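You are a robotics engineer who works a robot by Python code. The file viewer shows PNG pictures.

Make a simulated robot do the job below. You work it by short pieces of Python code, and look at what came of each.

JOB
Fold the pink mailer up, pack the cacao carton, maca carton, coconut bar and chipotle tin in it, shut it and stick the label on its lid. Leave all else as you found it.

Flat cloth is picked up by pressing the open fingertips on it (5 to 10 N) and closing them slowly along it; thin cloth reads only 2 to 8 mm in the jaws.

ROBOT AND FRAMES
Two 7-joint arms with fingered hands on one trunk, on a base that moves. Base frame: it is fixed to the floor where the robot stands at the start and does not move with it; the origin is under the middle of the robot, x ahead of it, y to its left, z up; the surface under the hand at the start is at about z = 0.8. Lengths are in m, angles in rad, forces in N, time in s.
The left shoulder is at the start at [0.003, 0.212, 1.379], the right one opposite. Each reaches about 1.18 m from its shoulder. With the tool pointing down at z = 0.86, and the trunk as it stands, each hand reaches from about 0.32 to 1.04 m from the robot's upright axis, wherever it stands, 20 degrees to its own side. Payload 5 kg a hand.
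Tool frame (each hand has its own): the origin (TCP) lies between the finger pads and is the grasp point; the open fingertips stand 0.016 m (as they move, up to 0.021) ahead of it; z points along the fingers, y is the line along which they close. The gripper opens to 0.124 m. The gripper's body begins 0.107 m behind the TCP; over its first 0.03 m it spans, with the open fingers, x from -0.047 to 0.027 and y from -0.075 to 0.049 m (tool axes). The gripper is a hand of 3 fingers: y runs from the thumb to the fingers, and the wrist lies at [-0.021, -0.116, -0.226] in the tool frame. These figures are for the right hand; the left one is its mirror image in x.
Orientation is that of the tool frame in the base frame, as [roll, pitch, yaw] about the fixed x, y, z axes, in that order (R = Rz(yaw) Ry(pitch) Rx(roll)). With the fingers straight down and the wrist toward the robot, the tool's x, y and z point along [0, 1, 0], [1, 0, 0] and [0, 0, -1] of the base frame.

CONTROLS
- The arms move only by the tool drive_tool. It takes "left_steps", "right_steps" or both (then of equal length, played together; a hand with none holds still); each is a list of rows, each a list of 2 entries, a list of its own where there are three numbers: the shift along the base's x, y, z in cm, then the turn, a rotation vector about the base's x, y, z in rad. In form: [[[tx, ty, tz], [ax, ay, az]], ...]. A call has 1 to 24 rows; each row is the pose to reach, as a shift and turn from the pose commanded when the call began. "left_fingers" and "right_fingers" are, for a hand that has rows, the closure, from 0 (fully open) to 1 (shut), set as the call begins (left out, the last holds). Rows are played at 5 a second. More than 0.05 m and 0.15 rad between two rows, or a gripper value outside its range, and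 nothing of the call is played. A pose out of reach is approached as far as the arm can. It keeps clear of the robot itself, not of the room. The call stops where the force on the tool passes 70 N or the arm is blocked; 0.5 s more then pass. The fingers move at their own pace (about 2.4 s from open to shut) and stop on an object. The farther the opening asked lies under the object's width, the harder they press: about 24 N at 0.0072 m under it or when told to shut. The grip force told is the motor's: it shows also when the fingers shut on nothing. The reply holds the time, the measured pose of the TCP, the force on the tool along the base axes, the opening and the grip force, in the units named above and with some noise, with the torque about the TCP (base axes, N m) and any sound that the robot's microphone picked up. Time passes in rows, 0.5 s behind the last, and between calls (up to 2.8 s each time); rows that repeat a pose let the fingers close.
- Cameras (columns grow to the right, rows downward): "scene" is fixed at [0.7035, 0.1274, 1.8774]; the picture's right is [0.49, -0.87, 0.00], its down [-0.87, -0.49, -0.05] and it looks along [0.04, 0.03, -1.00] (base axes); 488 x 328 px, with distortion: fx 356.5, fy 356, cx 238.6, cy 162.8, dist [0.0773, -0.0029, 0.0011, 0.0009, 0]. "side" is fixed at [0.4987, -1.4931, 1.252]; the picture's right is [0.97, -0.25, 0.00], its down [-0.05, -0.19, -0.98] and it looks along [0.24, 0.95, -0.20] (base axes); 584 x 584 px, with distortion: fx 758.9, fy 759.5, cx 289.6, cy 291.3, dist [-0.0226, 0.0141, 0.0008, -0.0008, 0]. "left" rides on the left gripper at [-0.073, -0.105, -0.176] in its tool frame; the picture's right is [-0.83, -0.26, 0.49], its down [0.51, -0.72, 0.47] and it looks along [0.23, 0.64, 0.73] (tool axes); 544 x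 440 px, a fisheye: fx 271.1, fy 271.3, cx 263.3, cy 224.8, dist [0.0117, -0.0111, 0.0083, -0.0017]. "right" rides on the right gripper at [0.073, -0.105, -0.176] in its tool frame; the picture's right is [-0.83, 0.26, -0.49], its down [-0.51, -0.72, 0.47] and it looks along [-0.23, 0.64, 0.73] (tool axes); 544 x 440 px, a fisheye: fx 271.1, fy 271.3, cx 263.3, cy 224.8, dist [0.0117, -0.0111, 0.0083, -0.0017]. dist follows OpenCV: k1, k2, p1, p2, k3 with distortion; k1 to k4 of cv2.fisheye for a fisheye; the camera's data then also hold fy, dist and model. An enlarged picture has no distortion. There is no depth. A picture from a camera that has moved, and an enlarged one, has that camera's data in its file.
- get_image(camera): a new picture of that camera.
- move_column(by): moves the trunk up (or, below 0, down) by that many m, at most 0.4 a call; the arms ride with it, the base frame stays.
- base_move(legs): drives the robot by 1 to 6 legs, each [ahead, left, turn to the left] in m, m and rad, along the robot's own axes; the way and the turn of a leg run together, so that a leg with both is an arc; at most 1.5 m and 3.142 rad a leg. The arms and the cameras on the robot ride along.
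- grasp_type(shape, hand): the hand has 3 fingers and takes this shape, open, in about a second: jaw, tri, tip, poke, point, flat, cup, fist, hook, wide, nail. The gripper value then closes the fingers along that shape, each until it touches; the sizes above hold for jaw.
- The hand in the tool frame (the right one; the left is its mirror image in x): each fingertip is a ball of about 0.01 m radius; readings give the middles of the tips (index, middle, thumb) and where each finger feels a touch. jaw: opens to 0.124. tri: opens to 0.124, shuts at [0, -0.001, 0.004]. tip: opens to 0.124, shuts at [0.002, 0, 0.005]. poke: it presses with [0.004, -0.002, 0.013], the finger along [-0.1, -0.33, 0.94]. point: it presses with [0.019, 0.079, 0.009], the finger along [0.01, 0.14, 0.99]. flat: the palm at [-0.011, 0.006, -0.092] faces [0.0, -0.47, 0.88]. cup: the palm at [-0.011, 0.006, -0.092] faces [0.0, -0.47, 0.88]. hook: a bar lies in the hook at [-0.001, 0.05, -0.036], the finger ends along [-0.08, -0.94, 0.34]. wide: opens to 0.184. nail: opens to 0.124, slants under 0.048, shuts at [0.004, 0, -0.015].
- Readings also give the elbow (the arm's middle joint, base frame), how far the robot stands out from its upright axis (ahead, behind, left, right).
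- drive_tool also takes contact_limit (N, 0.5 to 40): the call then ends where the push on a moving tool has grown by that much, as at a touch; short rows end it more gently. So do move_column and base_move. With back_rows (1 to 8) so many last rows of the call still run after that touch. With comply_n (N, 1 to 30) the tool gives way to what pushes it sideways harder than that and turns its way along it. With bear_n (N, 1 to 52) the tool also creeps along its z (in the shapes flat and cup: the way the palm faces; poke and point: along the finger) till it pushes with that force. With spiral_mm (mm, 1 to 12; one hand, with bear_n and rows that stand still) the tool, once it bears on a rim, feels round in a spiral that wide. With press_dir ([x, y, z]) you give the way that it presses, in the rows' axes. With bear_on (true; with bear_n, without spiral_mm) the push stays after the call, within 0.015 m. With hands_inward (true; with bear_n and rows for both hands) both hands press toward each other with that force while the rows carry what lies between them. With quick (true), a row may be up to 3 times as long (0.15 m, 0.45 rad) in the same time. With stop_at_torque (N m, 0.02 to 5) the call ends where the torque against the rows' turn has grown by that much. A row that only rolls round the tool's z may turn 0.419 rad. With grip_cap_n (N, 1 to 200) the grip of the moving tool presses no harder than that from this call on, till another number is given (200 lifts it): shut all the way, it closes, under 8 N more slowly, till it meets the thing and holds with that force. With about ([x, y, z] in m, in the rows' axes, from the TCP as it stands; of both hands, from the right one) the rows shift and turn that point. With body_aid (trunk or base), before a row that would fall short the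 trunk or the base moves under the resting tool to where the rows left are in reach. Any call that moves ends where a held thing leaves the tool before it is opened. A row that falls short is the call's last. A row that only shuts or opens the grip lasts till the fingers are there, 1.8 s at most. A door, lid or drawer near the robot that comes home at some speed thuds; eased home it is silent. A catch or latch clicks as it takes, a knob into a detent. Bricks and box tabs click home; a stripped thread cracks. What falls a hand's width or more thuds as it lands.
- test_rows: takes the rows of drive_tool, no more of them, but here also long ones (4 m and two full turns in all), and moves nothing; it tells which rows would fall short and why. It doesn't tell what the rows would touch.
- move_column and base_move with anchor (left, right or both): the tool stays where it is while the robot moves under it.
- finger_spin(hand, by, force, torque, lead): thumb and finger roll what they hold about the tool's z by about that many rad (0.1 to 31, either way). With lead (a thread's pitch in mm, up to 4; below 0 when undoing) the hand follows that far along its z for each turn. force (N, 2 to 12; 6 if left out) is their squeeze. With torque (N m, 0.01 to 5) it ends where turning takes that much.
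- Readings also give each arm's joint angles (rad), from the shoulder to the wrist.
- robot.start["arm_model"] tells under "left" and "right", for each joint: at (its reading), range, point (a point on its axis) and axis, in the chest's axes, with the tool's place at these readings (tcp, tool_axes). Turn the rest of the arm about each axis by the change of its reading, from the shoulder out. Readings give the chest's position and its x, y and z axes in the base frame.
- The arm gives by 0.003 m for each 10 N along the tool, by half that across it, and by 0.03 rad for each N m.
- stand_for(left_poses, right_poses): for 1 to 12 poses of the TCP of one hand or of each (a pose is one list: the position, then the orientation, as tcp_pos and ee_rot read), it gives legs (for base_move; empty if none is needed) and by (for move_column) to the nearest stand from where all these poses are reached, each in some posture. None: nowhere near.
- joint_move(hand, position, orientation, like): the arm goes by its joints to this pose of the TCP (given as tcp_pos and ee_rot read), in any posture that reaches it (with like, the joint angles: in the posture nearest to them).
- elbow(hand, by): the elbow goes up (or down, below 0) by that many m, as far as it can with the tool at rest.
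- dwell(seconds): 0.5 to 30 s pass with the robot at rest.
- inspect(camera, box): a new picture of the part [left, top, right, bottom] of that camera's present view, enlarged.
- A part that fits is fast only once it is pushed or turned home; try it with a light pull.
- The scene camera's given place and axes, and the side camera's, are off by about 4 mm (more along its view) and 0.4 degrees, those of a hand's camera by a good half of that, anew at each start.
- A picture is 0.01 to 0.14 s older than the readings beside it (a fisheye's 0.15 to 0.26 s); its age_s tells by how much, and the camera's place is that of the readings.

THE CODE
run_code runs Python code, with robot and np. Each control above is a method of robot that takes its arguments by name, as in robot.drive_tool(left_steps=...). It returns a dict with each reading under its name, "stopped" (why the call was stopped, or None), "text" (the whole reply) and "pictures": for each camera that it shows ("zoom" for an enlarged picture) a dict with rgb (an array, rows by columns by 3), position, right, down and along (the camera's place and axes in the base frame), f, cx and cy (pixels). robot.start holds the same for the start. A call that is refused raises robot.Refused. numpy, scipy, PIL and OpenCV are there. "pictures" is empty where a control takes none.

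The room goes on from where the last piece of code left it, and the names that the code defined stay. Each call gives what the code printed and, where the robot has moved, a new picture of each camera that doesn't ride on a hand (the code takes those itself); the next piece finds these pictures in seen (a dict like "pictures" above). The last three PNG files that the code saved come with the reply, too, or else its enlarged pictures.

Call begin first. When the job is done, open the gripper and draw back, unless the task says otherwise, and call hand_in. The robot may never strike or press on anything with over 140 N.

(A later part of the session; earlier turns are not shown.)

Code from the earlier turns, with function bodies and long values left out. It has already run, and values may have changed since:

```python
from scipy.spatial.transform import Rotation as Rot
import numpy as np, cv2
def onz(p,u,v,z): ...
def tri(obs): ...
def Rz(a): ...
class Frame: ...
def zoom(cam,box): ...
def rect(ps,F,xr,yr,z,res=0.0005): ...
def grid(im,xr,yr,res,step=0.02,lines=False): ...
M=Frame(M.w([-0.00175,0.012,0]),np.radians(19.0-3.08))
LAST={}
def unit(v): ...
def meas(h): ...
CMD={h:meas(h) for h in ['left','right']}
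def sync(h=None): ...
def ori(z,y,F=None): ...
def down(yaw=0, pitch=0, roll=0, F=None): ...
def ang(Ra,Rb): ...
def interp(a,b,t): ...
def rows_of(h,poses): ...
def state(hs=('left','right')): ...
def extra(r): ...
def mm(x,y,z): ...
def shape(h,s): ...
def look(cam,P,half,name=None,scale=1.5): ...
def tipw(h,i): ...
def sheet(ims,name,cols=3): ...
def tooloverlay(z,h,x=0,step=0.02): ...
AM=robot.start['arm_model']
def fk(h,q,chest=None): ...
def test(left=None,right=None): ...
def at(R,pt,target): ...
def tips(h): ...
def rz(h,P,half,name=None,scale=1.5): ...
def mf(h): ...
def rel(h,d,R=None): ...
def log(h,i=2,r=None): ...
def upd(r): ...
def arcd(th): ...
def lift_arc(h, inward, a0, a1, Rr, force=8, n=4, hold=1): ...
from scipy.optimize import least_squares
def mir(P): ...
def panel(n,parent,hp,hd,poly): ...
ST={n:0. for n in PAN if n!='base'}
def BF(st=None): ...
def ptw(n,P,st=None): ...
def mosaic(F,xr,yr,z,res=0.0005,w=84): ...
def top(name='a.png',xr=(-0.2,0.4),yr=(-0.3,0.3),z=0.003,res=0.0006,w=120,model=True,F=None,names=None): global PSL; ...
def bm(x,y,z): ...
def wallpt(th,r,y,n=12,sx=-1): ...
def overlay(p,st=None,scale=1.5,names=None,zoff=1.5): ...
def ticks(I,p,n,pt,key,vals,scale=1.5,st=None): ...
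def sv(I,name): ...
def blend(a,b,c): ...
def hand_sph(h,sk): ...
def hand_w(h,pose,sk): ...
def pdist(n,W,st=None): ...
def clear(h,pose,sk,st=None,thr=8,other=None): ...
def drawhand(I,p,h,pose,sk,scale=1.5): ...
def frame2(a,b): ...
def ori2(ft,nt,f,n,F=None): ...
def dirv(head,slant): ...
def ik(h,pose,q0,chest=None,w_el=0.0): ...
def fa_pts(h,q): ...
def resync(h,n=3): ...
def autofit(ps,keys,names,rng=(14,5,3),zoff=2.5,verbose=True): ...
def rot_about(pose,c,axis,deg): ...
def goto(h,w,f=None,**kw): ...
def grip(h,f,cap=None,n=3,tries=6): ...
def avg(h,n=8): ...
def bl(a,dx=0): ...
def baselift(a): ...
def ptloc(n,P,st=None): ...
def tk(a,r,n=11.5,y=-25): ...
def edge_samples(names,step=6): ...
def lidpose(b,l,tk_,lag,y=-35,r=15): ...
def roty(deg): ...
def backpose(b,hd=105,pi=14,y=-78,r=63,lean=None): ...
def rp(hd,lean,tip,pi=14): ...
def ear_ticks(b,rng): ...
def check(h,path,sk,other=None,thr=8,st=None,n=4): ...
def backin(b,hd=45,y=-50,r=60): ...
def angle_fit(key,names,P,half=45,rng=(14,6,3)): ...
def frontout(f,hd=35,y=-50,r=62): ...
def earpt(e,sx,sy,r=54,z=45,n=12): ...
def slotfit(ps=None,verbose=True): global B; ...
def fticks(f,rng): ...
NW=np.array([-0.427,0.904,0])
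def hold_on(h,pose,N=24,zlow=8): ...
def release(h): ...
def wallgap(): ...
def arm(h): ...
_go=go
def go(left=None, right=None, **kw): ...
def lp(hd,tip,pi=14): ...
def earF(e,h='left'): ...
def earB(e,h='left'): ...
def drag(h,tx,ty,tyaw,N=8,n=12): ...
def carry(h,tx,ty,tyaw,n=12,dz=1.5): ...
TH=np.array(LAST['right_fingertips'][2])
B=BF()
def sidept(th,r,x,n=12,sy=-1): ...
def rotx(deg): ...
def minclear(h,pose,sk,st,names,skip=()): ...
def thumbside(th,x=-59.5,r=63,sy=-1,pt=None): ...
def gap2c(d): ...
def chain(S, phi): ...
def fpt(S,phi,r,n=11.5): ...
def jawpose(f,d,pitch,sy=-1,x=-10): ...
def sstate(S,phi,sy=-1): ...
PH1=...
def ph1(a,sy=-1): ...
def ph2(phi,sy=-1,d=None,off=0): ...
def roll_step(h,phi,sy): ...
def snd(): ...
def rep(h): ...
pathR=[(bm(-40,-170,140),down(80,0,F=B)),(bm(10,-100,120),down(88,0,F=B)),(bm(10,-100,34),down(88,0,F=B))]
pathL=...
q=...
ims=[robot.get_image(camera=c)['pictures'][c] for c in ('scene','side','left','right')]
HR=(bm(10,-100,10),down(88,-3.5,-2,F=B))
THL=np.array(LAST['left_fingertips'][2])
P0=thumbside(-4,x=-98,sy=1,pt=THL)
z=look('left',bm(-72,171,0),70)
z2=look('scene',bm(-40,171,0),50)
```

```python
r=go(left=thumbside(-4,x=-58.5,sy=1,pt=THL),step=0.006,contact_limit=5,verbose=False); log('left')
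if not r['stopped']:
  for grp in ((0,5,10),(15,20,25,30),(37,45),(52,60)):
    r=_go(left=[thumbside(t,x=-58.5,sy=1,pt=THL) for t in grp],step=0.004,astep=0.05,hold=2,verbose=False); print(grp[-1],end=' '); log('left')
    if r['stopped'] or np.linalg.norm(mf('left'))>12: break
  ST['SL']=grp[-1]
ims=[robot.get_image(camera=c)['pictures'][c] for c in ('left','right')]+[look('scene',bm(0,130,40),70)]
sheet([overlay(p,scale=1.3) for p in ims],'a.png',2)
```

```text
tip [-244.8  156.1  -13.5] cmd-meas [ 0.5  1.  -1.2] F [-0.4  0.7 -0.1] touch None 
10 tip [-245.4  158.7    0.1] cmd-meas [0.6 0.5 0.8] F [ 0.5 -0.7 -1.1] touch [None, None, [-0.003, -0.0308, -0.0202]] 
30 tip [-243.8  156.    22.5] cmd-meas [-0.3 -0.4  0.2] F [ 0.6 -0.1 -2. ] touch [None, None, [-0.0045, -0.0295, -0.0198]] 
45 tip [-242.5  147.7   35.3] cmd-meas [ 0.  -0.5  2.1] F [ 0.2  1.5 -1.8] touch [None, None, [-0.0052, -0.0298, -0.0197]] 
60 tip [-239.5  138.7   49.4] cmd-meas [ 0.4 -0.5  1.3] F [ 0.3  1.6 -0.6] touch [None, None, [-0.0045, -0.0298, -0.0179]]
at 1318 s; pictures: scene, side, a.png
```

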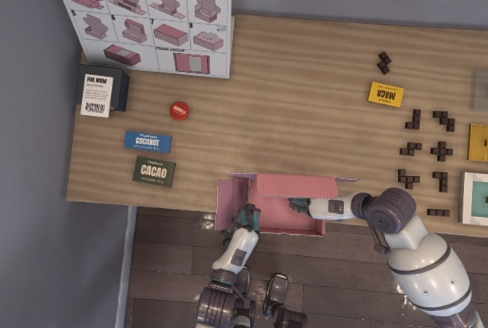

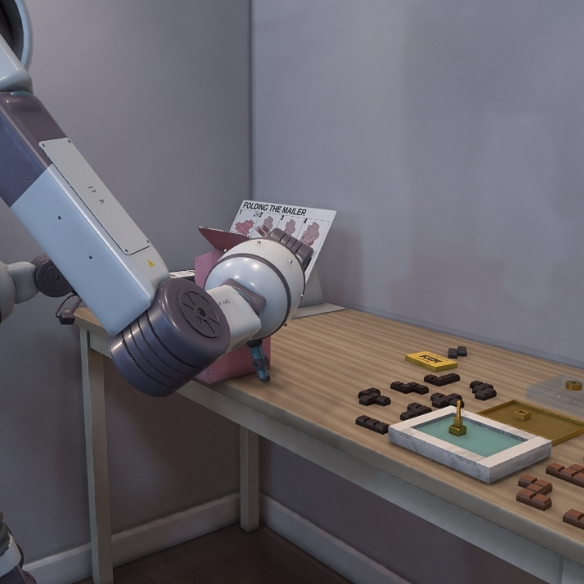

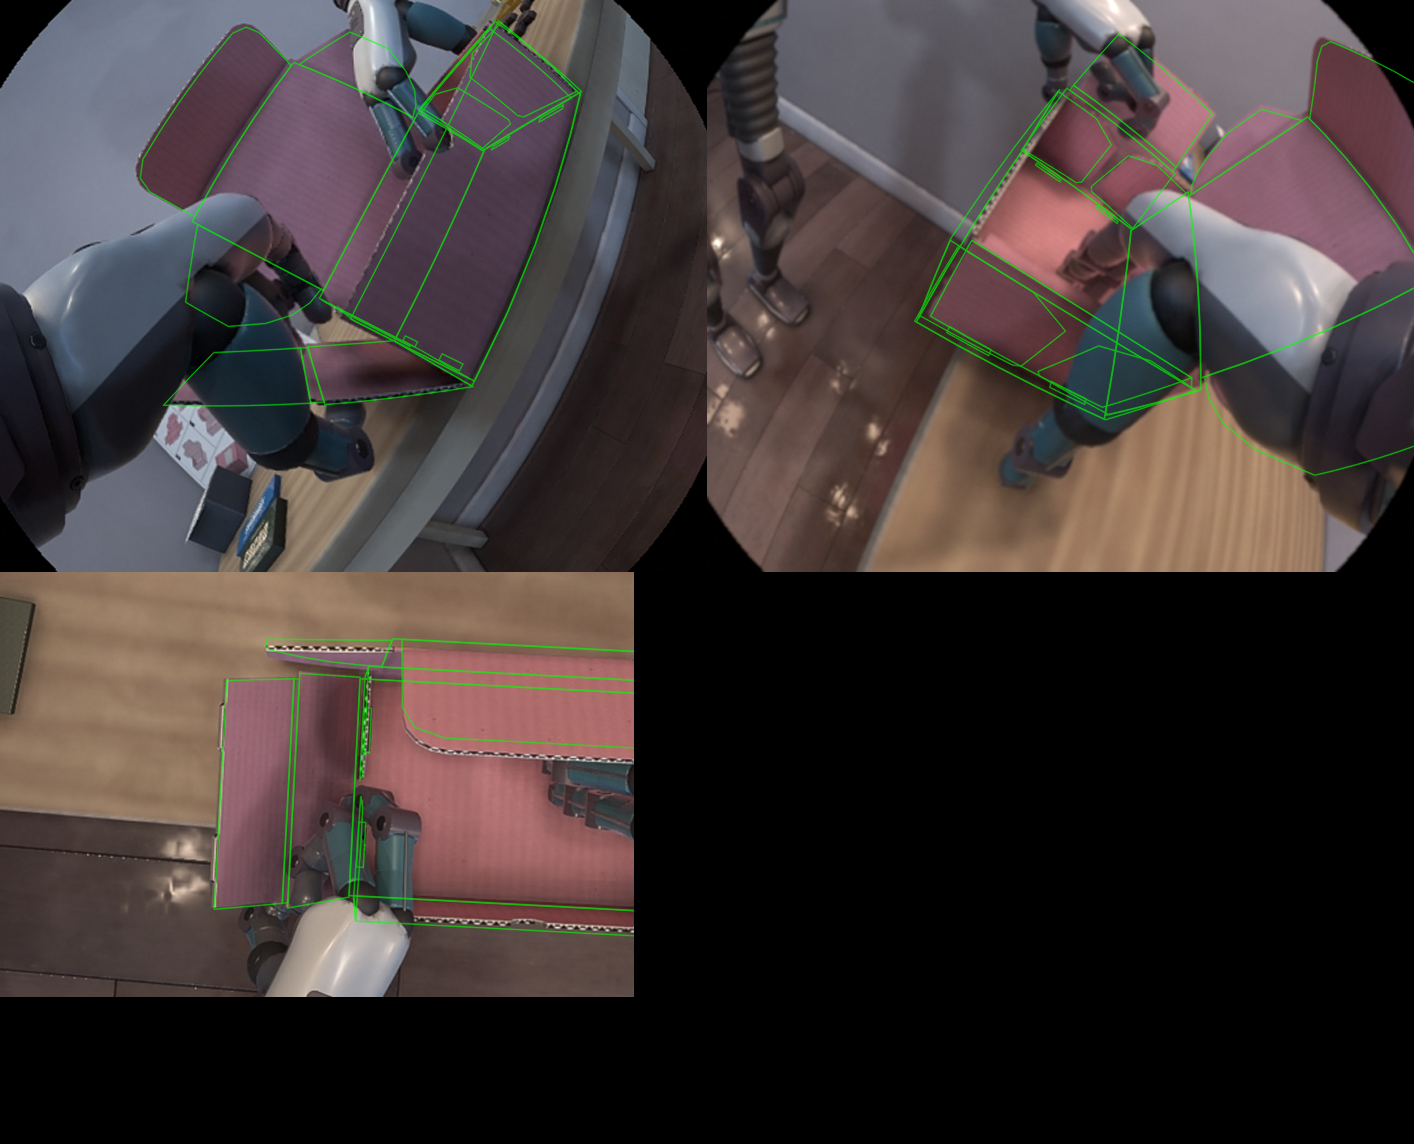

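```python
for grp in ((67,75),(80,85),(89,),(92,),(94,)):
    r=_go(left=[thumbside(t,x=-58.5,sy=1,pt=THL) for t in grp],step=0.004,astep=0.05,hold=3,verbose=False); print(grp[-1],end=' '); log('left')
    if r['stopped'] or np.linalg.norm(mf('left'))>6: break
top_=grp[-1]
ST['SL']=90
z1=look('scene',bm(0,110,40),45)
upd(robot.dwell(seconds=7)); log('left')
z2=robot.get_image(camera='left')['pictures']['left']
sheet([overlay(z1,scale=1.5),overlay(z2,scale=1.3)],'a.png',2)
```

```text
75 tip [-238.   124.3   59.5] cmd-meas [ 0.4 -0.2  0. ] F [-0.3  1.3 -1. ] touch [None, None, [-0.0073, -0.0298, -0.0167]] 
85 tip [-236.4  114.    63. ] cmd-meas [ 0.6 -0.5  0.5] F [ 0.5  1.5 -0.6] touch [None, None, [-0.008, -0.0302, -0.0154]] 
89 tip [-236.3  108.9   65.9] cmd-meas [ 1.5  0.3 -0.8] F [-0.4  1.2 -0.6] touch [None, None, [-0.0067, -0.029, -0.016]] 
92 tip [-234.4  106.    64. ] cmd-meas [ 0.8 -0.4  0.4] F [-0.6  3.9 -0.8] touch [None, None, [-0.0066, -0.0305, -0.0148]] 
94 tip [-234.8  105.7   64.9] cmd-meas [ 0.6 -1.4  0.7] F [-0.9  4.7 -0.5] touch [None, None, [-0.006, -0.0311, -0.0148]] 
tip [-233.5  105.5   66.4] cmd-meas [ 0.4 -1.6 -1.3] F [-0.9  7.3 -0.5] touch [None, None, [-0.007, -0.0298, -0.0151]]
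at 1337 s; pictures: scene, side, a.png
```

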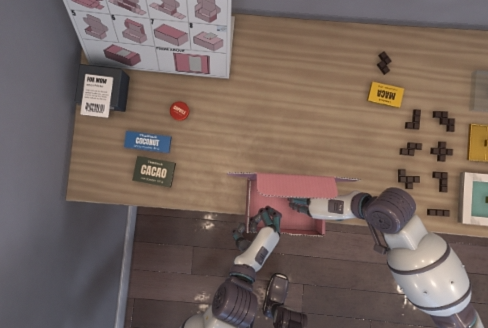

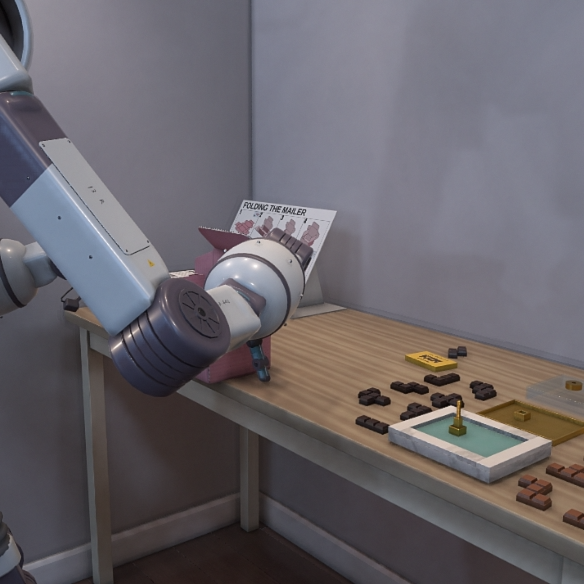

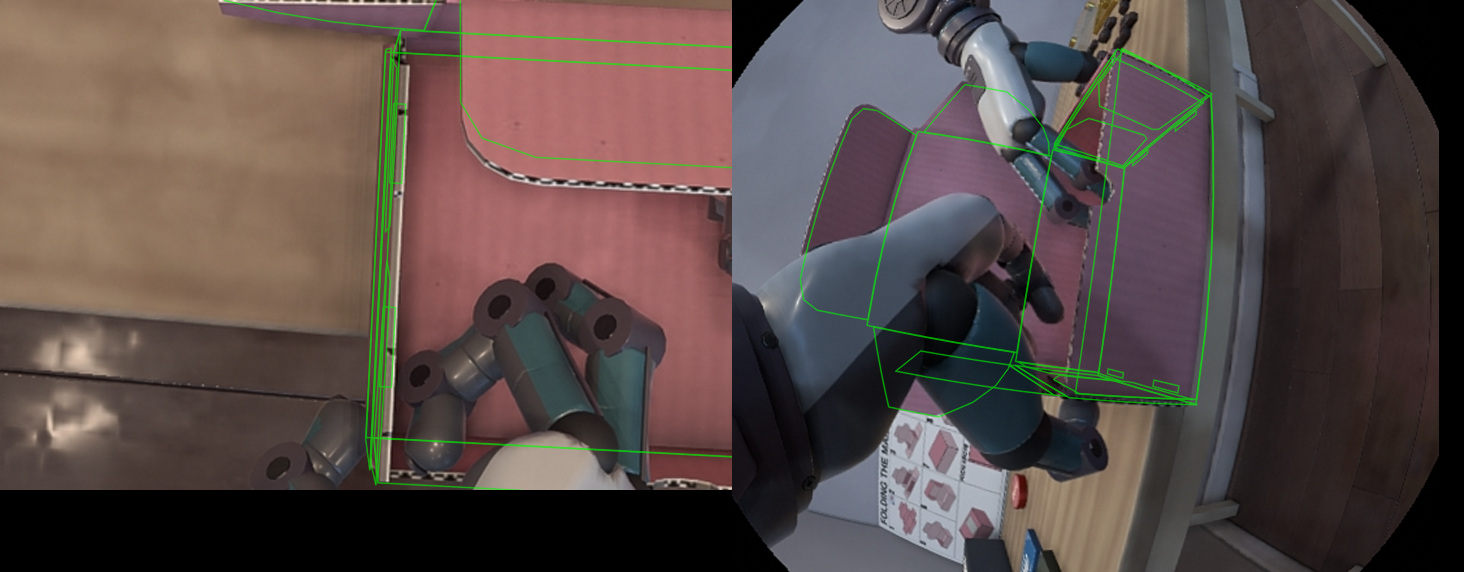

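```python
for grp in ((88,80),(72,),(65,),(58,),(53,)):
    r=_go(left=[thumbside(t,x=-58.5,sy=1,pt=THL) for t in grp],step=0.004,astep=0.05,hold=2,verbose=False); print(grp[-1],end=' '); log('left')
r=_go(left=(CMD['left'][0]+B.wv([-0.075,0.005,0.01]),None),step=0.008,verbose=False); log('left')
ST['SL']=62
ims=[robot.get_image(camera=c)['pictures'][c] for c in ('left','right')]+[look('scene',bm(0,130,40),70)]
sheet([overlay(p,scale=1.3) for p in ims],'a.png',2)
q=LAST['left_joint angles']
for a in PH1:
    P=ph1(a,1); print(a,(B.l(P[0])*1000).round(0),clear('left',P,blend('jaw0','jaw1',0.5),sstate(a[0],a[1],1),other=('right',CMD['right'],'jaw0')))
for phi in (92,110,130,150,168):
    P,dd,pi=ph2(phi,1); print(phi,(B.l(P[0])*1000).round(0),round(pi),clear('left',P,blend('jaw0','jaw1',gap2c(dd)),sstate(90,phi,1),other=('right',CMD['right'],'jaw0')))
for P in [ph1(a,1) for a in PH1[::2]]+[ph2(p,1)[0] for p in (110,150,168)]:
    r=ik('left',P,q); q=r[0]; p,R_,pts,axs=fk('left',q); print(q.round(2),np.round(r[1:3],3),'gap',((0.35-max(NW@pts[3],NW@pts[5])-0.08)*1000).round(0),'elbow M',(M.l(pts[3])*1000).round(0),'wrist M',(M.l(pts[5])*1000).round(0))
```

```text
80 tip [-236.4  119.4   62.4] cmd-meas [ 0.3  0.3 -0.3] F [-0.2  0.3 -0.1] touch [None, None, [-0.0074, -0.0291, -0.0159]] 
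72 tip [-238.2  126.6   59.2] cmd-meas [ 0.3 -0.  -0.5] F [-0.1  0.4 -0.1] touch [None, None, [-0.0073, -0.0298, -0.0182]] 
65 tip [-240.1  132.8   54.1] cmd-meas [ 0.5 -0.7 -0.5] F [ 0.1  0.  -0.2] touch None 
58 tip [-239.8  137.7   48.6] cmd-meas [-0.9  0.3  0. ] F [-0.1 -0.1 -0.1] touch None 
53 tip [-241.4  142.4   44.7] cmd-meas [ 0.  -0.4  0.1] F [ 0.5 -0.1  0.2] touch None 
tip [-316.9  133.4   54.5] cmd-meas [ 0.8 -0.2  0.3] F [-0.5 -0.3 -0.3] touch None 
(52, 0, 58, 44) [-10. 238.  82.] ['IL:m2 -3']
(62, 0, 58, 42) [-10. 219.  99.] ['IL:m2 -1']
(72, 8, 58, 40) [-10. 190. 115.] ['IL:i3 1']
(82, 16, 58, 37) [-10. 158. 124.] ['IL:i3 1']
(90, 26, 58, 34) [-10. 128. 125.] ['IL:i3 1']
(90, 40, 58, 31) [-10. 115. 121.] ['IL:i3 1']
(90, 55, 58, 28) [-10. 103. 114.] ['IL:i3 1']
(90, 70, 58, 25) [-10.  93. 103.] ['IL:m3 1']
(90, 82, 58, 22) [-10.  88.  94.] ['SL:t3 5', 'TL:t3 5', 'IL:m3 1']
92 [-10.  85.  85.] 19 ['eFL:t3 7', 'SL:t3 3', 'TL:t3 6', 'IL:m3 0']
110 [-10.  84.  73.] 10 ['eFL:t3 6', 'SL:t3 2', 'TL:t3 5', 'IL:m3 -0']
130 [-10.  87.  59.] 2 ['eFL:t3 6', 'SL:t3 2', 'TL:t2 3', 'IL:m3 -1']
150 [-10.  93.  47.] -3 ['eFL:t3 6', 'SL:t3 1', 'TL:t2 4', 'IL:m3 -2']
168 [-10. 101.  39.] -2 ['eFL:t3 6', 'SL:t3 1', 'IL:m3 -3']
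[ 0.06  1.11 -0.45  1.66 -0.51  1.07  1.2 ] [0.001 0.   ] gap -36.0 elbow M [-623.  559.  354.] wrist M [-232.  473.  164.]
[ 0.13  1.15 -0.5   1.81 -0.6   0.92  1.34] [0. 0.] gap -41.0 elbow M [-610.  566.  370.] wrist M [-222.  419.  213.]
[ 0.28  1.13 -0.64  1.92 -0.82  0.77  1.59] [0. 0.] gap -30.0 elbow M [-579.  560.  365.] wrist M [-209.  347.  247.]
[ 0.39  1.11 -0.75  1.96 -1.03  0.71  1.79] [0. 0.] gap -20.0 elbow M [-555.  554.  362.] wrist M [-201.  308.  258.]
[ 0.47  1.08 -0.84  1.97 -1.24  0.7   1.97] [0. 0.] gap -9.0 elbow M [-534.  546.  357.] wrist M [-196.  277.  259.]
[ 0.57  1.04 -0.92  2.   -1.59  0.8   2.3 ] [0. 0.] gap 7.0 elbow M [-507.  534.  351.] wrist M [-188.  236.  275.]
[ 0.63  0.98 -0.99  2.   -1.85  0.96  2.52] [0. 0.] gap 28.0 elbow M [-481.  517.  339.] wrist M [-181.  198.  277.]
[ 0.61  0.99 -0.99  1.99 -1.82  0.93  2.48] [0. 0.] gap 22.0 elbow M [-489.  522.  341.] wrist M [-183.  209.  268.]
at 1352 s; pictures: scene, side, a.png
```

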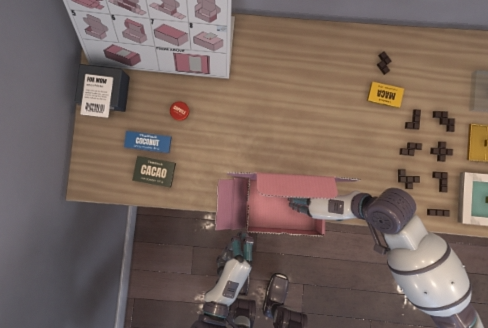

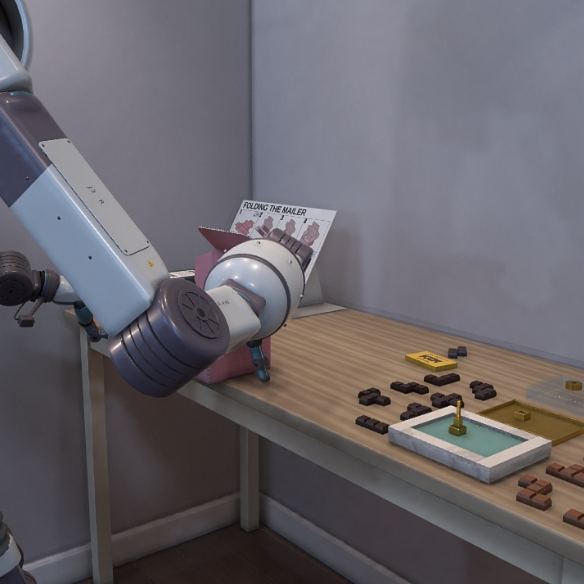

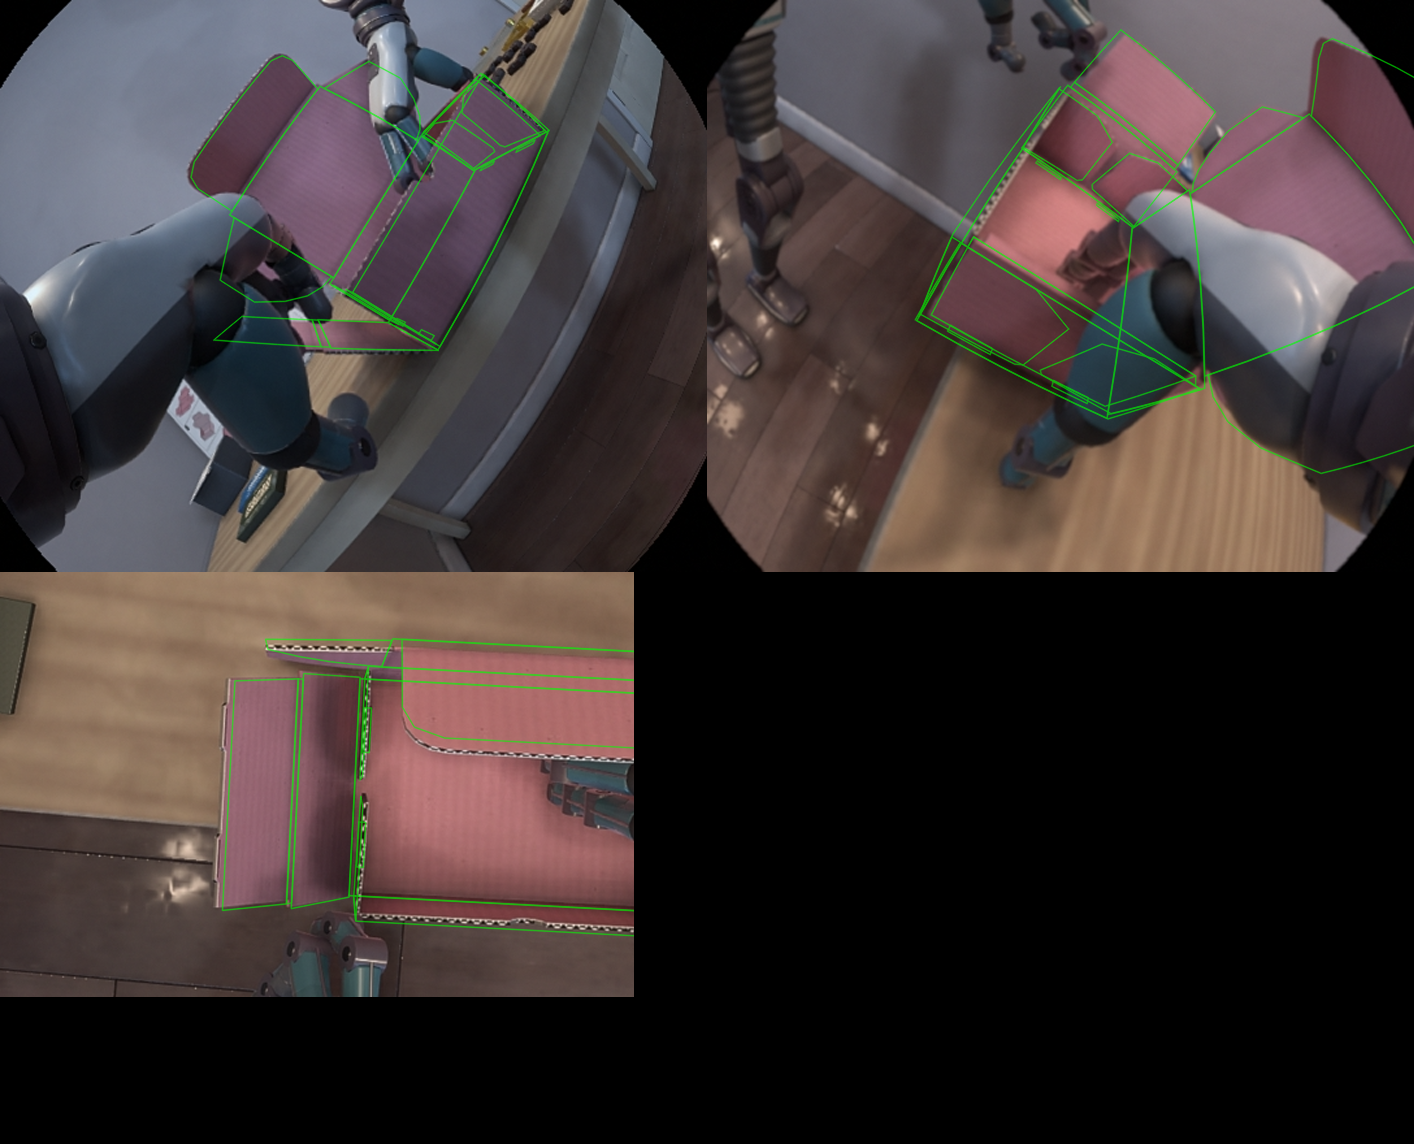

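```python
print(NW, M.lv(NW))
print([j['range'] for j in robot.start['arm_model']['left']['joints']] if 'joints' in robot.start['arm_model']['left'] else robot.start['arm_model']['left'])
print(LAST['left_joint angles'],LAST['left_elbow'],LAST['chest position'],LAST['trunk travel left (down, up)'],LAST['stands out'])
```

```text
[-0.427  0.904  0.   ] [-0.1627  0.9865  0.    ]
{'at': [0.30927, 0.14434, 0.5887, 2.01167, 0.36146, -1.68634, -0.45379], 'range': [[-1.15192, 2.96706], [-0.40143, 2.56563], [-2.56563, 2.56563], [0.03491, 2.51327], [-2.86234, 2.86234], [-2.00713, 2.00713], [-3.00197, 3.00197]], 'point': [[0.02, 0.1279, 0.0], [0.02, 0.2117, 0.0], [0.0632, 0.2324, -0.1353], [0.1916, 0.3002, -0.4392], [0.2932, 0.3749, -0.3658], [0.4632, 0.5057, -0.1557], [0.5012, 0.5056, -0.1954]], 'axis': [[0.0, -1.0, 0.0], [0.9526, 0.0, 0.3043], [-0.3012, -0.1438, 0.9427], [0.5653, -0.8231, 0.0551], [-0.5661, -0.4356, -0.6999], [0.3165, -0.8988, 0.3034], [-0.6909, 0.0008, 0.723]], 'slides': [False, False, False, False, False, False, False], 'tcp': [0.6044, 0.4841, -0.3661], 'tool_axes': [[0.0005, 1.0, -0.0006], [0.9932, -0.0005, 0.1166], [0.1166, -0.0006, -0.9932]]}
[-0.641, 0.155, -0.098, 2.36, -0.375, -0.379, 0.003] [-0.1009, -0.0374, 1.0102] [0.2379, -0.2336, 1.3832] [-0.565, -0.001] [0.605, 0.38, 0.349, 0.524]
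at 1352 s; pictures: none, as the robot has not moved
```

```python
def ikz(h,pose,q0,ze,chest=None):
    lo,hi=np.array(AM[h]['range']).T
    def f(q):
        p,R,pts,_=fk(h,q,chest)
        return np.r_[(p-pose[0])*10,Rot.from_matrix(R@pose[1].T).as_rotvec(),(q-q0)*0.001,(pts[3][2]-ze)*0.5]
    s=least_squares(f,np.clip(q0,lo+0.051,hi-0.051),bounds=(lo+0.05,hi-0.05)); p,R,pts,_=fk(h,s.x,chest)
    return s.x,np.linalg.norm(p-pose[0])*1000,ang(R,pose[1]),pts
def gapof(pts): return (0.35-max(NW@pts[3],NW@pts[5])-0.08)*1000
for nm,P in [('ph1_0',ph1(PH1[0],1)),('ph1_2',ph1(PH1[2],1)),('ph1_4',ph1(PH1[4],1)),('ph1_8',ph1(PH1[8],1)),('150',ph2(150,1)[0])]:
    print(nm)
    for q0 in ([0.2,0.6,-0.3,2.0,1.5,-1.2,-1.0],[0.1,0.8,-0.4,1.8,-0.6,1.0,1.2]):
        for ze in (0.93,0.98,1.03,1.08):
            q,e,a,pts=ikz('left',P,np.array(q0),ze); print('  ',ze,q.round(2),round(e,1),'gap el %.0f wr %.0f'%((0.27-NW@pts[3])*1000,(0.27-NW@pts[5])*1000),(M.l(pts[3])*1000).round(0))
```

```text
ph1_0
   0.93 [ 0.05  0.32  0.42  1.66  1.76 -1.78 -1.45] 0.0 gap el 217 wr 112 [-638.  300.  130.]
   0.98 [-0.04  0.56  0.2   1.66  1.99 -1.52 -1.53] 0.0 gap el 115 wr 112 [-668.  398.  180.]
   1.03 [-0.07  0.75  0.03  1.66  2.17 -1.34 -1.63] 0.0 gap el 51 wr 112 [-670.  462.  230.]
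   1.08 [-0.05  0.9  -0.14  1.66  2.35 -1.21 -1.74] 0.0 gap el 7 wr 112 [-658.  510.  280.]
   0.93 [ 0.05  0.32  0.42  1.66 -1.38  1.78  1.7 ] 0.0 gap el 217 wr 113 [-638.  300.  130.]
   0.98 [-0.04  0.56  0.2   1.66 -1.15  1.52  1.61] 0.0 gap el 115 wr 113 [-668.  398.  180.]
   1.03 [-0.07  0.75  0.03  1.66 -0.97  1.34  1.51] 0.0 gap el 51 wr 113 [-670.  462.  230.]
   1.08 [-0.05  0.9  -0.14  1.66 -0.79  1.21  1.4 ] 0.0 gap el 7 wr 113 [-658.  510.  280.]
ph1_2
   0.93 [ 0.04  0.32  0.34  1.81  1.71 -1.69 -1.32] 0.0 gap el 217 wr 167 [-640.  300.  130.]
   0.98 [-0.03  0.57  0.15  1.81  1.9  -1.43 -1.39] 0.0 gap el 115 wr 167 [-663.  399.  180.]
   1.03 [-0.05  0.75  0.    1.81  2.06 -1.25 -1.47] 0.0 gap el 52 wr 167 [-663.  463.  230.]
   1.08 [-0.03  0.91 -0.15  1.81  2.22 -1.11 -1.57] 0.0 gap el 8 wr 167 [-650.  510.  280.]
   0.93 [ 0.04  0.32  0.34  1.81 -1.44  1.69  1.82] 0.0 gap el 217 wr 167 [-640.  300.  130.]
   0.98 [-0.03  0.57  0.15  1.81 -1.24  1.43  1.75] 0.0 gap el 115 wr 167 [-663.  399.  180.]
   1.03 [-0.05  0.75  0.    1.81 -1.08  1.25  1.67] 0.0 gap el 52 wr 167 [-663.  463.  230.]
   1.08 [-0.03  0.91 -0.15  1.81 -0.92  1.11  1.57] 0.0 gap el 8 wr 167 [-650.  510.  280.]
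ph1_4
   0.93 [ 0.05  0.33  0.21  1.92  1.58 -1.59 -1.21] 0.0 gap el 218 wr 240 [-633.  299.  130.]
   0.98 [ 0.02  0.58  0.03  1.92  1.76 -1.32 -1.24] 0.0 gap el 118 wr 240 [-643.  400.  180.]
   1.03 [ 0.03  0.76 -0.12  1.92  1.89 -1.13 -1.29] 0.0 gap el 56 wr 240 [-636.  463.  230.]
   1.08 [ 0.08  0.91 -0.28  1.92  2.04 -0.98 -1.37] 0.0 gap el 13 wr 240 [-620.  509.  280.]
   0.93 [ 0.05  0.33  0.21  1.92 -1.56  1.59  1.93] 0.0 gap el 218 wr 240 [-633.  299.  130.]
   0.98 [ 0.02  0.58  0.03  1.92 -1.39  1.32  1.9 ] 0.0 gap el 117 wr 240 [-643.  400.  180.]
   1.03 [ 0.03  0.76 -0.12  1.92 -1.25  1.13  1.85] 0.0 gap el 56 wr 240 [-636.  463.  230.]
   1.08 [ 0.08  0.91 -0.28  1.92 -1.11  0.98  1.78] 0.0 gap el 13 wr 240 [-620.  509.  280.]
ph1_8
   0.93 [ 0.08  0.34  0.06  1.97  1.34 -1.55 -1.12] 0.0 gap el 222 wr 311 [-619.  298.  130.]
   0.98 [ 0.09  0.59 -0.13  1.97  1.49 -1.29 -1.08] 0.0 gap el 124 wr 311 [-615.  398.  180.]
   1.03 [ 0.14  0.76 -0.3   1.97  1.61 -1.09 -1.07] 0.0 gap el 65 wr 311 [-598.  460.  230.]
   1.08 [ 0.23  0.91 -0.48  1.97  1.71 -0.93 -1.09] 0.0 gap el 26 wr 311 [-576.  504.  280.]
   0.93 [ 0.08  0.34  0.06  1.97 -1.8   1.55  2.02] 0.0 gap el 222 wr 311 [-619.  298.  130.]
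   0.98 [ 0.09  0.59 -0.13  1.97 -1.65  1.29  2.06] 0.0 gap el 124 wr 311 [-615.  398.  180.]
   1.03 [ 0.14  0.76 -0.3   1.97 -1.53  1.09  2.07] 0.0 gap el 65 wr 311 [-598.  460.  230.]
   1.08 [ 0.23  0.91 -0.48  1.97 -1.43  0.93  2.05] 0.0 gap el 26 wr 311 [-576.  504.  280.]
150
   0.93 [ 0.15  0.33 -0.11  2.    0.91 -1.68 -0.99] 0.0 gap el 235 wr 392 [-588.  290.  130.]
   0.98 [ 0.21  0.58 -0.32  2.    1.06 -1.46 -0.84] 0.0 gap el 140 wr 392 [-569.  389.  180.]
   1.03 [ 0.3   0.74 -0.5   2.    1.16 -1.29 -0.75] 0.0 gap el 86 wr 392 [-544.  448.  230.]
   1.08 [ 0.43  0.87 -0.71  2.    1.23 -1.13 -0.69] 0.0 gap el 52 wr 392 [-516.  487.  280.]
   0.93 [ 0.15  0.33 -0.11  2.   -2.23  1.68  2.15] 0.0 gap el 235 wr 392 [-588.  290.  130.]
   0.98 [ 0.21  0.58 -0.32  2.   -2.08  1.46  2.3 ] 0.0 gap el 140 wr 392 [-569.  389.  180.]
   1.03 [ 0.3   0.74 -0.5   2.   -1.99  1.29  2.39] 0.0 gap el 86 wr 392 [-544.  448.  230.]
   1.08 [ 0.43  0.87 -0.71  2.   -1.92  1.13  2.45] 0.0 gap el 52 wr 392 [-516.  487.  280.]
at 1352 s; pictures: none, as the robot has not moved
```

```python
resync('left')
go(left=[(bm(-135,170,130),down(-30,25,F=B)),(bm(-125,200,190),down(-60,5,F=B))],verbose=False); state(('left',)); print(wallgap())
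shape('left','jaw'); grip('left',0.5); resync('left')
P1=ph1(PH1[0],1)
pathL=[(bm(-80,260,190),down(-85,10,F=B)),(bm(-10,290,150),down(-90,30,F=B)),(P1[0]+B.wv([0,0.035,0.015]),P1[1])]
ST['SL']=60
check('left',pathL+[P1],blend('jaw0','jaw1',0.5))
for P in pathL:
    r=go(left=P,verbose=False); state(('left',)); print(wallgap(),LAST['left_elbow'])
    if r['stopped']: break
ims=[robot.get_image(camera=c)['pictures'][c] for c in ('left','right')]
sheet([overlay(p,scale=1.3) for p in ims],'a.png',2)
```

```text
left M [-305.4  141.6  112.2] err [0. 0. 0.] 0.000 F [-0.5 -0.6  0.7] w 0.0517 g 0.1 q [-0.67  0.56 -0.01  2.51  0.1  -0.57  0.19]
85.50166218507209
  > right_still pressing with: 28
  > right_touch: [-, [-0.011, 0.0741, 0.0149], -]
  > stops so far: 1
left jaw [[-0.0077, 0.0671, 0.0052], [0.0158, 0.0666, 0.0046], [-0.0012, -0.07, 0.0033]] 0.1136
left grip 0.0622 0.1 [[-0.008, 0.0416, 0.0051], [0.0169, 0.0401, 0.0044], [-0.0003, -0.0423, 0.0048]] None
clear: [[['IL:m3 5']], [], [], []]
left M [-298.4  160.3  127.4] err [0. 0. 0.] 0.000 F [ 0.4 -0.  -0.6] w 0.0622 g 0.0 q [-0.68  0.84  0.06  2.5   0.32 -0.52  0.21]
-7.62053824977442 [-0.0902, 0.2657, 1.1307]
at 1374 s; pictures: scene, side, a.png
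```

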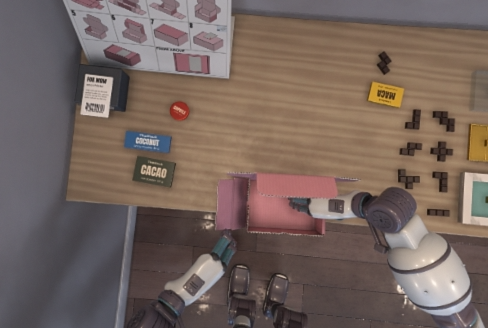

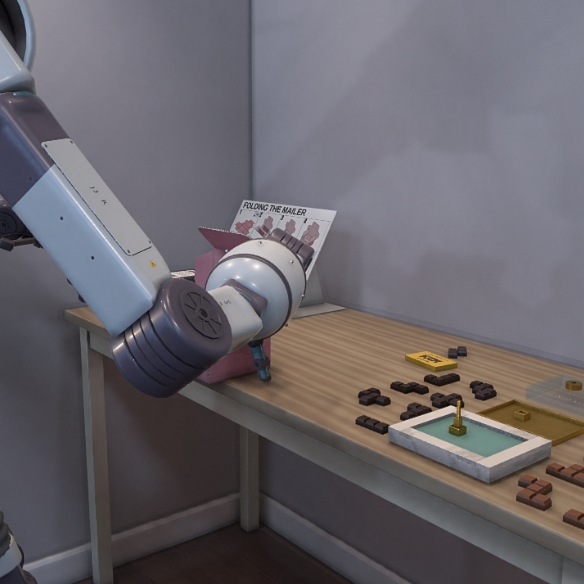

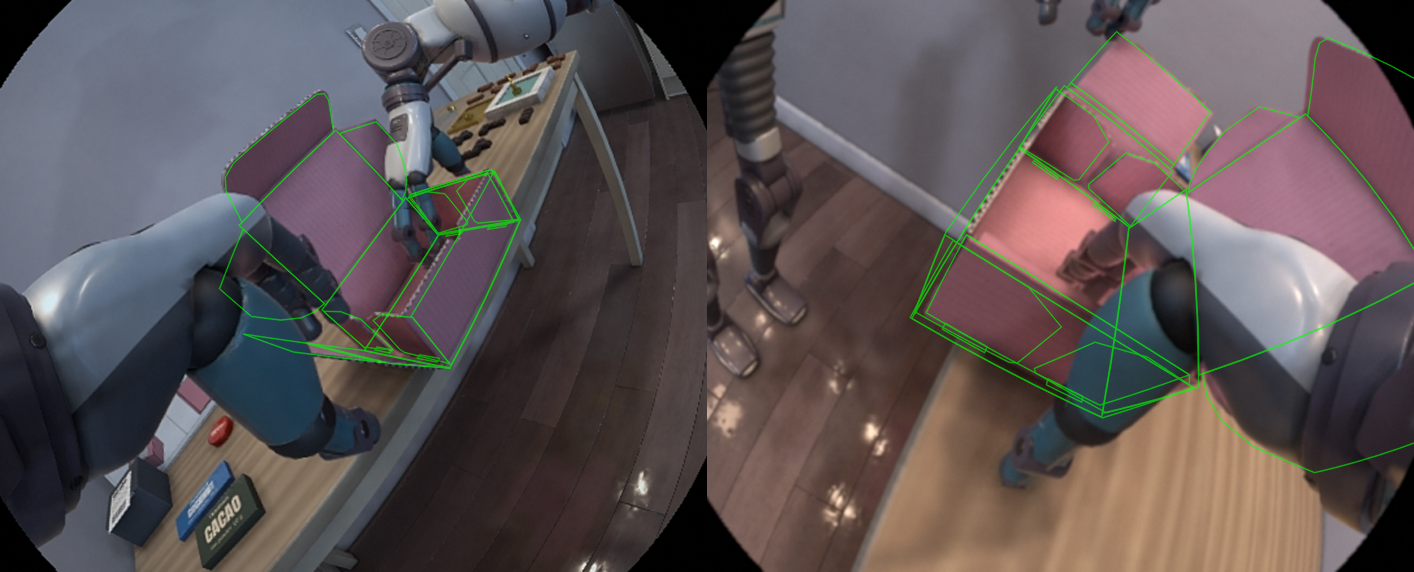

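```python
print(r['text'])
```

```text
time_s: 1372.8
left_tcp_pos: [0.5238, 0.0929, 0.9274]
left_ee_rot: [2.74, -0.114, 1.336]
left_wrist_force: [0.4, 0.1, -0.6]
left_wrist_torque: [0.0, 0.02, -0.03]
left_grip_width: 0.0622
left_grasp_force: 0.0
left_shape: jaw
left_fingertips: [[-0.008, 0.0416, 0.0051], [0.016, 0.0413, 0.0045], [-0.0003, -0.0423, 0.0048]]
left_joint angles: [-0.675, 0.845, 0.061, 2.503, 0.318, -0.515, 0.206]
left_elbow: [-0.0902, 0.2657, 1.1307]
right_tcp_pos: [0.7625, -0.1036, 0.8182]
right_ee_rot: [3.119, 0.051, -2.714]
right_wrist_force: [-0.6, 0.0, -0.5]
right_wrist_torque: [-0.06, -0.01, -0.02]
right_grip_width: 0.117
right_grasp_force: 0.1
right_shape: jaw
right_fingertips: [[0.0086, 0.0705, 0.0038], [-0.0171, 0.0713, 0.0067], [-0.0001, -0.0717, 0.0019]]
right_joint angles: [0.565, 0.525, -0.78, 1.758, 1.211, -1.285, -1.002]
right_elbow: [0.5813, -0.5805, 1.0074]
left joints allow a turn about the tool's z of: [0.698, 0.0]
the left forearm leant on something, up to 55 N
trunk travel left (down, up): [-0.566, -0.002]
robot x, y, heading: [0.2562, -0.2298, 0.281]
stands out: [0.607, 0.287, 0.666, 0.526]
chest position: [0.2426, -0.2335, 1.3836]
chest axes: [[0.9545, 0.2768, -0.1111], [-0.2784, 0.9605, 0.0014], [0.1071, 0.0296, 0.9938]]
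stops so far: 2
stopped in row 2 (left hand): the arm was blocked (forearm on something outside); the commanded pose is now the measured one
at 1374 s; pictures: none, as the robot has not moved
```

```python
for i in range(4):
    g0=wallgap(); r=upd(robot.elbow(hand='left',by=-0.04)); print(round(g0),'->',round(wallgap()),LAST['left_elbow'],LAST['left_joint angles'],r['stopped']); extra(r)
    if r['stopped'] or wallgap()<g0 or wallgap()>150: break
resync('left'); resync('right')
print((B.l(CMD['left'][0])*1000).round(1),(B.l(CMD['right'][0])*1000).round(1))
```

```text
-8 -> 34 [-0.1032, 0.2138, 1.0936] [-0.653, 0.702, 0.12, 2.517, 0.511, -0.583, -0.063] None
  > right_touch: [-, [-0.0103, 0.0749, 0.0153], -]
  > the left forearm leant on something, up to 11 N
  > stops so far: 2
34 -> 87 [-0.1087, 0.1512, 1.0542] [-0.627, 0.545, 0.169, 2.512, 0.667, -0.679, -0.302] None
  > right_touch: [-, [-0.0094, 0.0746, 0.0147], -]
  > stops so far: 2
87 -> 168 [-0.0946, 0.0698, 1.0161] [-0.585, 0.347, 0.236, 2.506, 0.791, -0.822, -0.538] None
  > right_touch: [-, [-0.0097, 0.0747, 0.016], -]
  > stops so far: 2
[-109.4  181.7  131.4] [ 14.  -98.4  16.7]
at 1386 s; pictures: scene, side
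```

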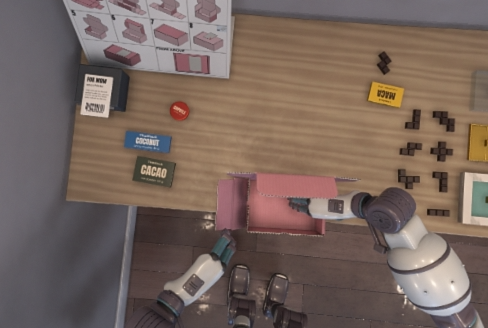

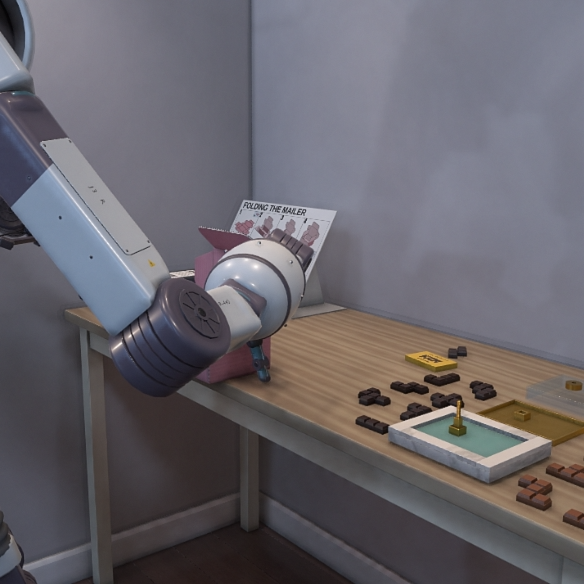

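```python
def chest_at(dx,dy,dth=0,dz=0):
    c=np.array(LAST['chest position']); C=np.array(LAST['chest axes']).T; b=np.array(list(LAST['robot x, y, heading'][:2])+[0]); Q=Rz(np.radians(dth))
    return b+M.wv([dx,dy,dz])+Q@(c-b),Q@C
def worstgap(pts):
    S,E,W=pts[1],pts[3],pts[5]; u=unit(W-S); c=S+u*((E-S)@u); r=np.linalg.norm(E-c)
    return (0.27-max(NW@c+r*np.sqrt(1-(NW@u)**2),NW@W))*1000
def margin(h,q):
    lo,hi=np.array(AM[h]['range']).T; return np.minimum(q-lo,hi-q).min()
KP=[('now',CMD['left']),('a',(bm(-80,260,190),down(-85,10,F=B))),('ph1_0',ph1(PH1[0],1)),('ph1_4',ph1(PH1[4],1)),('150',ph2(150,1)[0])]
for dx,dy,dth in [(0,-0.15,0),(-0.05,-0.12,0),(-0.08,-0.10,0),(-0.08,-0.15,0),(-0.12,-0.08,0),(-0.15,-0.05,0),(-0.15,-0.10,0)]:
    ch=chest_at(dx,dy,dth); o=[]
    for nm,P in KP:
        q,e,a,pts=ikz('left',P,np.array([0.2,0.6,-0.3,2.0,1.5,-1.2,-1.0]),1.06,ch); o.append('%s wg %.0f g %.0f q4 %.2f q6 %.2f m %.2f e%.0f'%(nm,worstgap(pts),gapof(pts),q[3],q[5],margin('left',q),e))
    q,e,a,pts=ikz('right',HR,np.array(LAST['right_joint angles']),1.03,ch)
    print(dx,dy,dth,'\n   '+'\n   '.join(o),'\n   R',q.round(2),round(e))
```

```text
0 -0.15 0 
   now wg 46 g 247 q4 2.33 q6 -0.79 m 0.18 e0
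   a wg 46 g 169 q4 1.99 q6 -1.68 m 0.33 e0
   ph1_0 wg 87 g 112 q4 1.37 q6 -1.60 m 0.41 e0
   ph1_4 wg 79 g 172 q4 1.72 q6 -1.36 m 0.65 e0
   150 wg 107 g 182 q4 1.91 q6 -1.34 m 0.60 e0 
   R [ 0.78  0.35 -1.11  1.64  1.1  -1.18 -0.73] 0
-0.05 -0.12 0 
   now wg 10 g 172 q4 2.32 q6 -0.71 m 0.20 e0
   a wg 13 g 132 q4 1.96 q6 -1.62 m 0.39 e0
   ph1_0 wg 67 g 112 q4 1.33 q6 -1.53 m 0.47 e0
   ph1_4 wg 61 g 144 q4 1.67 q6 -1.30 m 0.71 e0
   150 wg 98 g 165 q4 1.83 q6 -1.32 m 0.69 e0 
   R [ 0.78  0.33 -1.01  1.54  1.13 -1.24 -0.86] 0
-0.08 -0.1 0 
   now wg -11 g 129 q4 2.30 q6 -0.68 m 0.21 e0
   a wg -6 g 110 q4 1.94 q6 -1.58 m 0.42 e0
   ph1_0 wg 55 g 112 q4 1.30 q6 -1.50 m 0.51 e0
   ph1_4 wg 52 g 129 q4 1.63 q6 -1.27 m 0.74 e0
   150 wg 94 g 157 q4 1.77 q6 -1.31 m 0.70 e0 
   R [ 0.78  0.32 -0.94  1.47  1.15 -1.27 -0.94] 0
-0.08 -0.15 0 
   now wg 35 g 182 q4 2.23 q6 -0.72 m 0.28 e0
   a wg 42 g 160 q4 1.84 q6 -1.66 m 0.34 e0
   ph1_0 wg 106 g 112 q4 1.18 q6 -1.62 m 0.38 e0
   ph1_4 wg 95 g 178 q4 1.55 q6 -1.37 m 0.64 e0
   150 wg 128 g 198 q4 1.72 q6 -1.36 m 0.65 e0 
   R [ 0.8   0.24 -0.97  1.42  1.11 -1.26 -0.91] 0
-0.12 -0.08 0 
   now wg -28 g 87 q4 2.26 q6 -0.66 m 0.25 e0
   a wg -21 g 92 q4 1.88 q6 -1.56 m 0.45 e0
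   ph1_0 wg 49 g 112 q4 1.24 q6 -1.47 m 0.53 e0
   ph1_4 wg 47 g 120 q4 1.55 q6 -1.25 m 0.76 e0
   150 wg 96 g 156 q4 1.68 q6 -1.31 m 0.70 e0 
   R [ 0.78  0.27 -0.85  1.36  1.14 -1.33 -1.05] 0
-0.15 -0.05 0 
   now wg -49 g 46 q4 2.24 q6 -0.65 m 0.27 e0
   a wg -43 g 67 q4 1.86 q6 -1.52 m 0.49 e0
   ph1_0 wg 33 g 95 q4 1.22 q6 -1.43 m 0.58 e0
   ph1_4 wg 35 g 103 q4 1.51 q6 -1.21 m 0.80 e0
   150 wg 91 g 148 q4 1.61 q6 -1.30 m 0.71 e0 
   R [ 0.78  0.25 -0.75  1.28  1.12 -1.38 -1.15] 0
-0.15 -0.1 0 
   now wg -11 g 97 q4 2.19 q6 -0.66 m 0.32 e0
   a wg 1 g 116 q4 1.78 q6 -1.60 m 0.41 e0
   ph1_0 wg 82 g 112 q4 1.10 q6 -1.55 m 0.45 e0
   ph1_4 wg 75 g 150 q4 1.44 q6 -1.31 m 0.70 e0
   150 wg 120 g 184 q4 1.58 q6 -1.34 m 0.66 e0 
   R [ 0.79  0.17 -0.77  1.24  1.07 -1.37 -1.12] 0
at 1386 s; pictures: none, as the robot has not moved
```

```python
def wg_pose(P,chest=None):
    p,R_,pts,_=fk('left',LAST['left_joint angles'],chest); S=pts[1]; L1=np.linalg.norm(pts[3]-S); L2=np.linalg.norm(pts[5]-pts[3])
    W=P[0]+P[1]@(R_.T@(pts[5]-p)); D=np.linalg.norm(W-S); u=(W-S)/D; a=(L1*L1-L2*L2+D*D)/(2*D); r=np.sqrt(max(L1*L1-a*a,0))
    return (0.27-max(NW@(S+a*u)+r*np.sqrt(1-(NW@u)**2),NW@W))*1000,D
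print('now',wg_pose(CMD['left']))
DMIN=wg_pose(CMD['left'])[1]+0.035
_go_raw=_go
def go(left=None,right=None,**kw):
    if left is None: return _go_raw(left=left,right=right,**kw)
    w=[left] if isinstance(left,tuple) else list(left)
    w=[(p if p is not None else CMD['left'][0],R_ if R_ is not None else CMD['left'][1]) for p,R_ in w]
    prev=CMD['left']; G=[]; D0=wg_pose(prev)[1]
    for t in w:
        G+=[wg_pose(interp(prev,t,s)) for s in (0.25,0.5,0.75,1)]; prev=t
    G=np.array(G)
    if G[:,1].min()<min(DMIN,D0-0.003): raise Exception('left wrist too near the shoulder %.3f'%G[:,1].min())
    if G[:,0].min()>30: return _go_raw(left=left,right=right,**kw)
    if right is not None: raise Exception('wall possible; move left alone %.0f'%G[:,0].min())
    W=[]; prev=CMD['left']
    for t in w:
        k=max(1,int(np.ceil(max(np.linalg.norm(t[0]-prev[0])/0.015,ang(t[1],prev[1])/0.06)))); W+=[interp(prev,t,(j+1)/k) for j in range(k)]; prev=t
    hold=kw.pop('hold',0); vb=kw.pop('verbose',True)
    for i,P in enumerate(W):
        if wg_pose(P)[0]<30:
            for k in range(3):
                if wallgap()>90: break
                g=wallgap(); upd(robot.elbow(hand='left',by=-0.04)); print('elbow lowered; gap %.0f -> %.0f'%(g,wallgap()))
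                if wallgap()<g+3: break
            if wallgap()<45: print('too near the wall',wallgap()); LAST['stopped']='wall'; return LAST
        r=_go_raw(left=P,hold=hold if i==len(W)-1 else 0,verbose=False,**kw)
        if r['stopped']: print('STOP',r['stopped']); break
    if vb: extra(r); state(('left',))
    return r
go(right=[rel('right',[0,0,20]),(bm(0,-100,125),down(88,0,F=B)),(bm(-20,-110,140),down(85,0,F=B))],step=0.02)
print(robot.base_move.__doc__)
r=upd(robot.base_move(legs=[[-0.04,0,0],[0,-0.18,0]])); extra(r); print(r['robot x, y, heading'])
resync('left'); resync('right'); print((B.l(CMD['left'][0])*1000).round(1),(B.l(CMD['right'][0])*1000).round(1),wg_pose(CMD['left']))
ims=[robot.get_image(camera=c)['pictures'][c] for c in ('scene','left','right')]
sheet([overlay(p,scale=1.3) for p in ims],'a.png',2)
```

```text
now (np.float64(-89.51918088188759), np.float64(0.3565941589968863))
  > stops so far: 2
right M [-154.4 -111.6  144.4] err [ 1.  -0.4  4.4] 0.014 F [ 0.6 -0.4  0.4] w 0.1172 g 0.1 q [ 0.63  0.6  -0.72  2.    1.26 -1.44 -0.73]
None
  > stops so far: 2
[0.2711, -0.4107, 0.28]
[-180.9   14.   130.9] [ -90.6 -279.2  144. ] (np.float64(81.36800952371237), np.float64(0.3592182397522588))
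at 1402 s; pictures: scene, side, a.png
```

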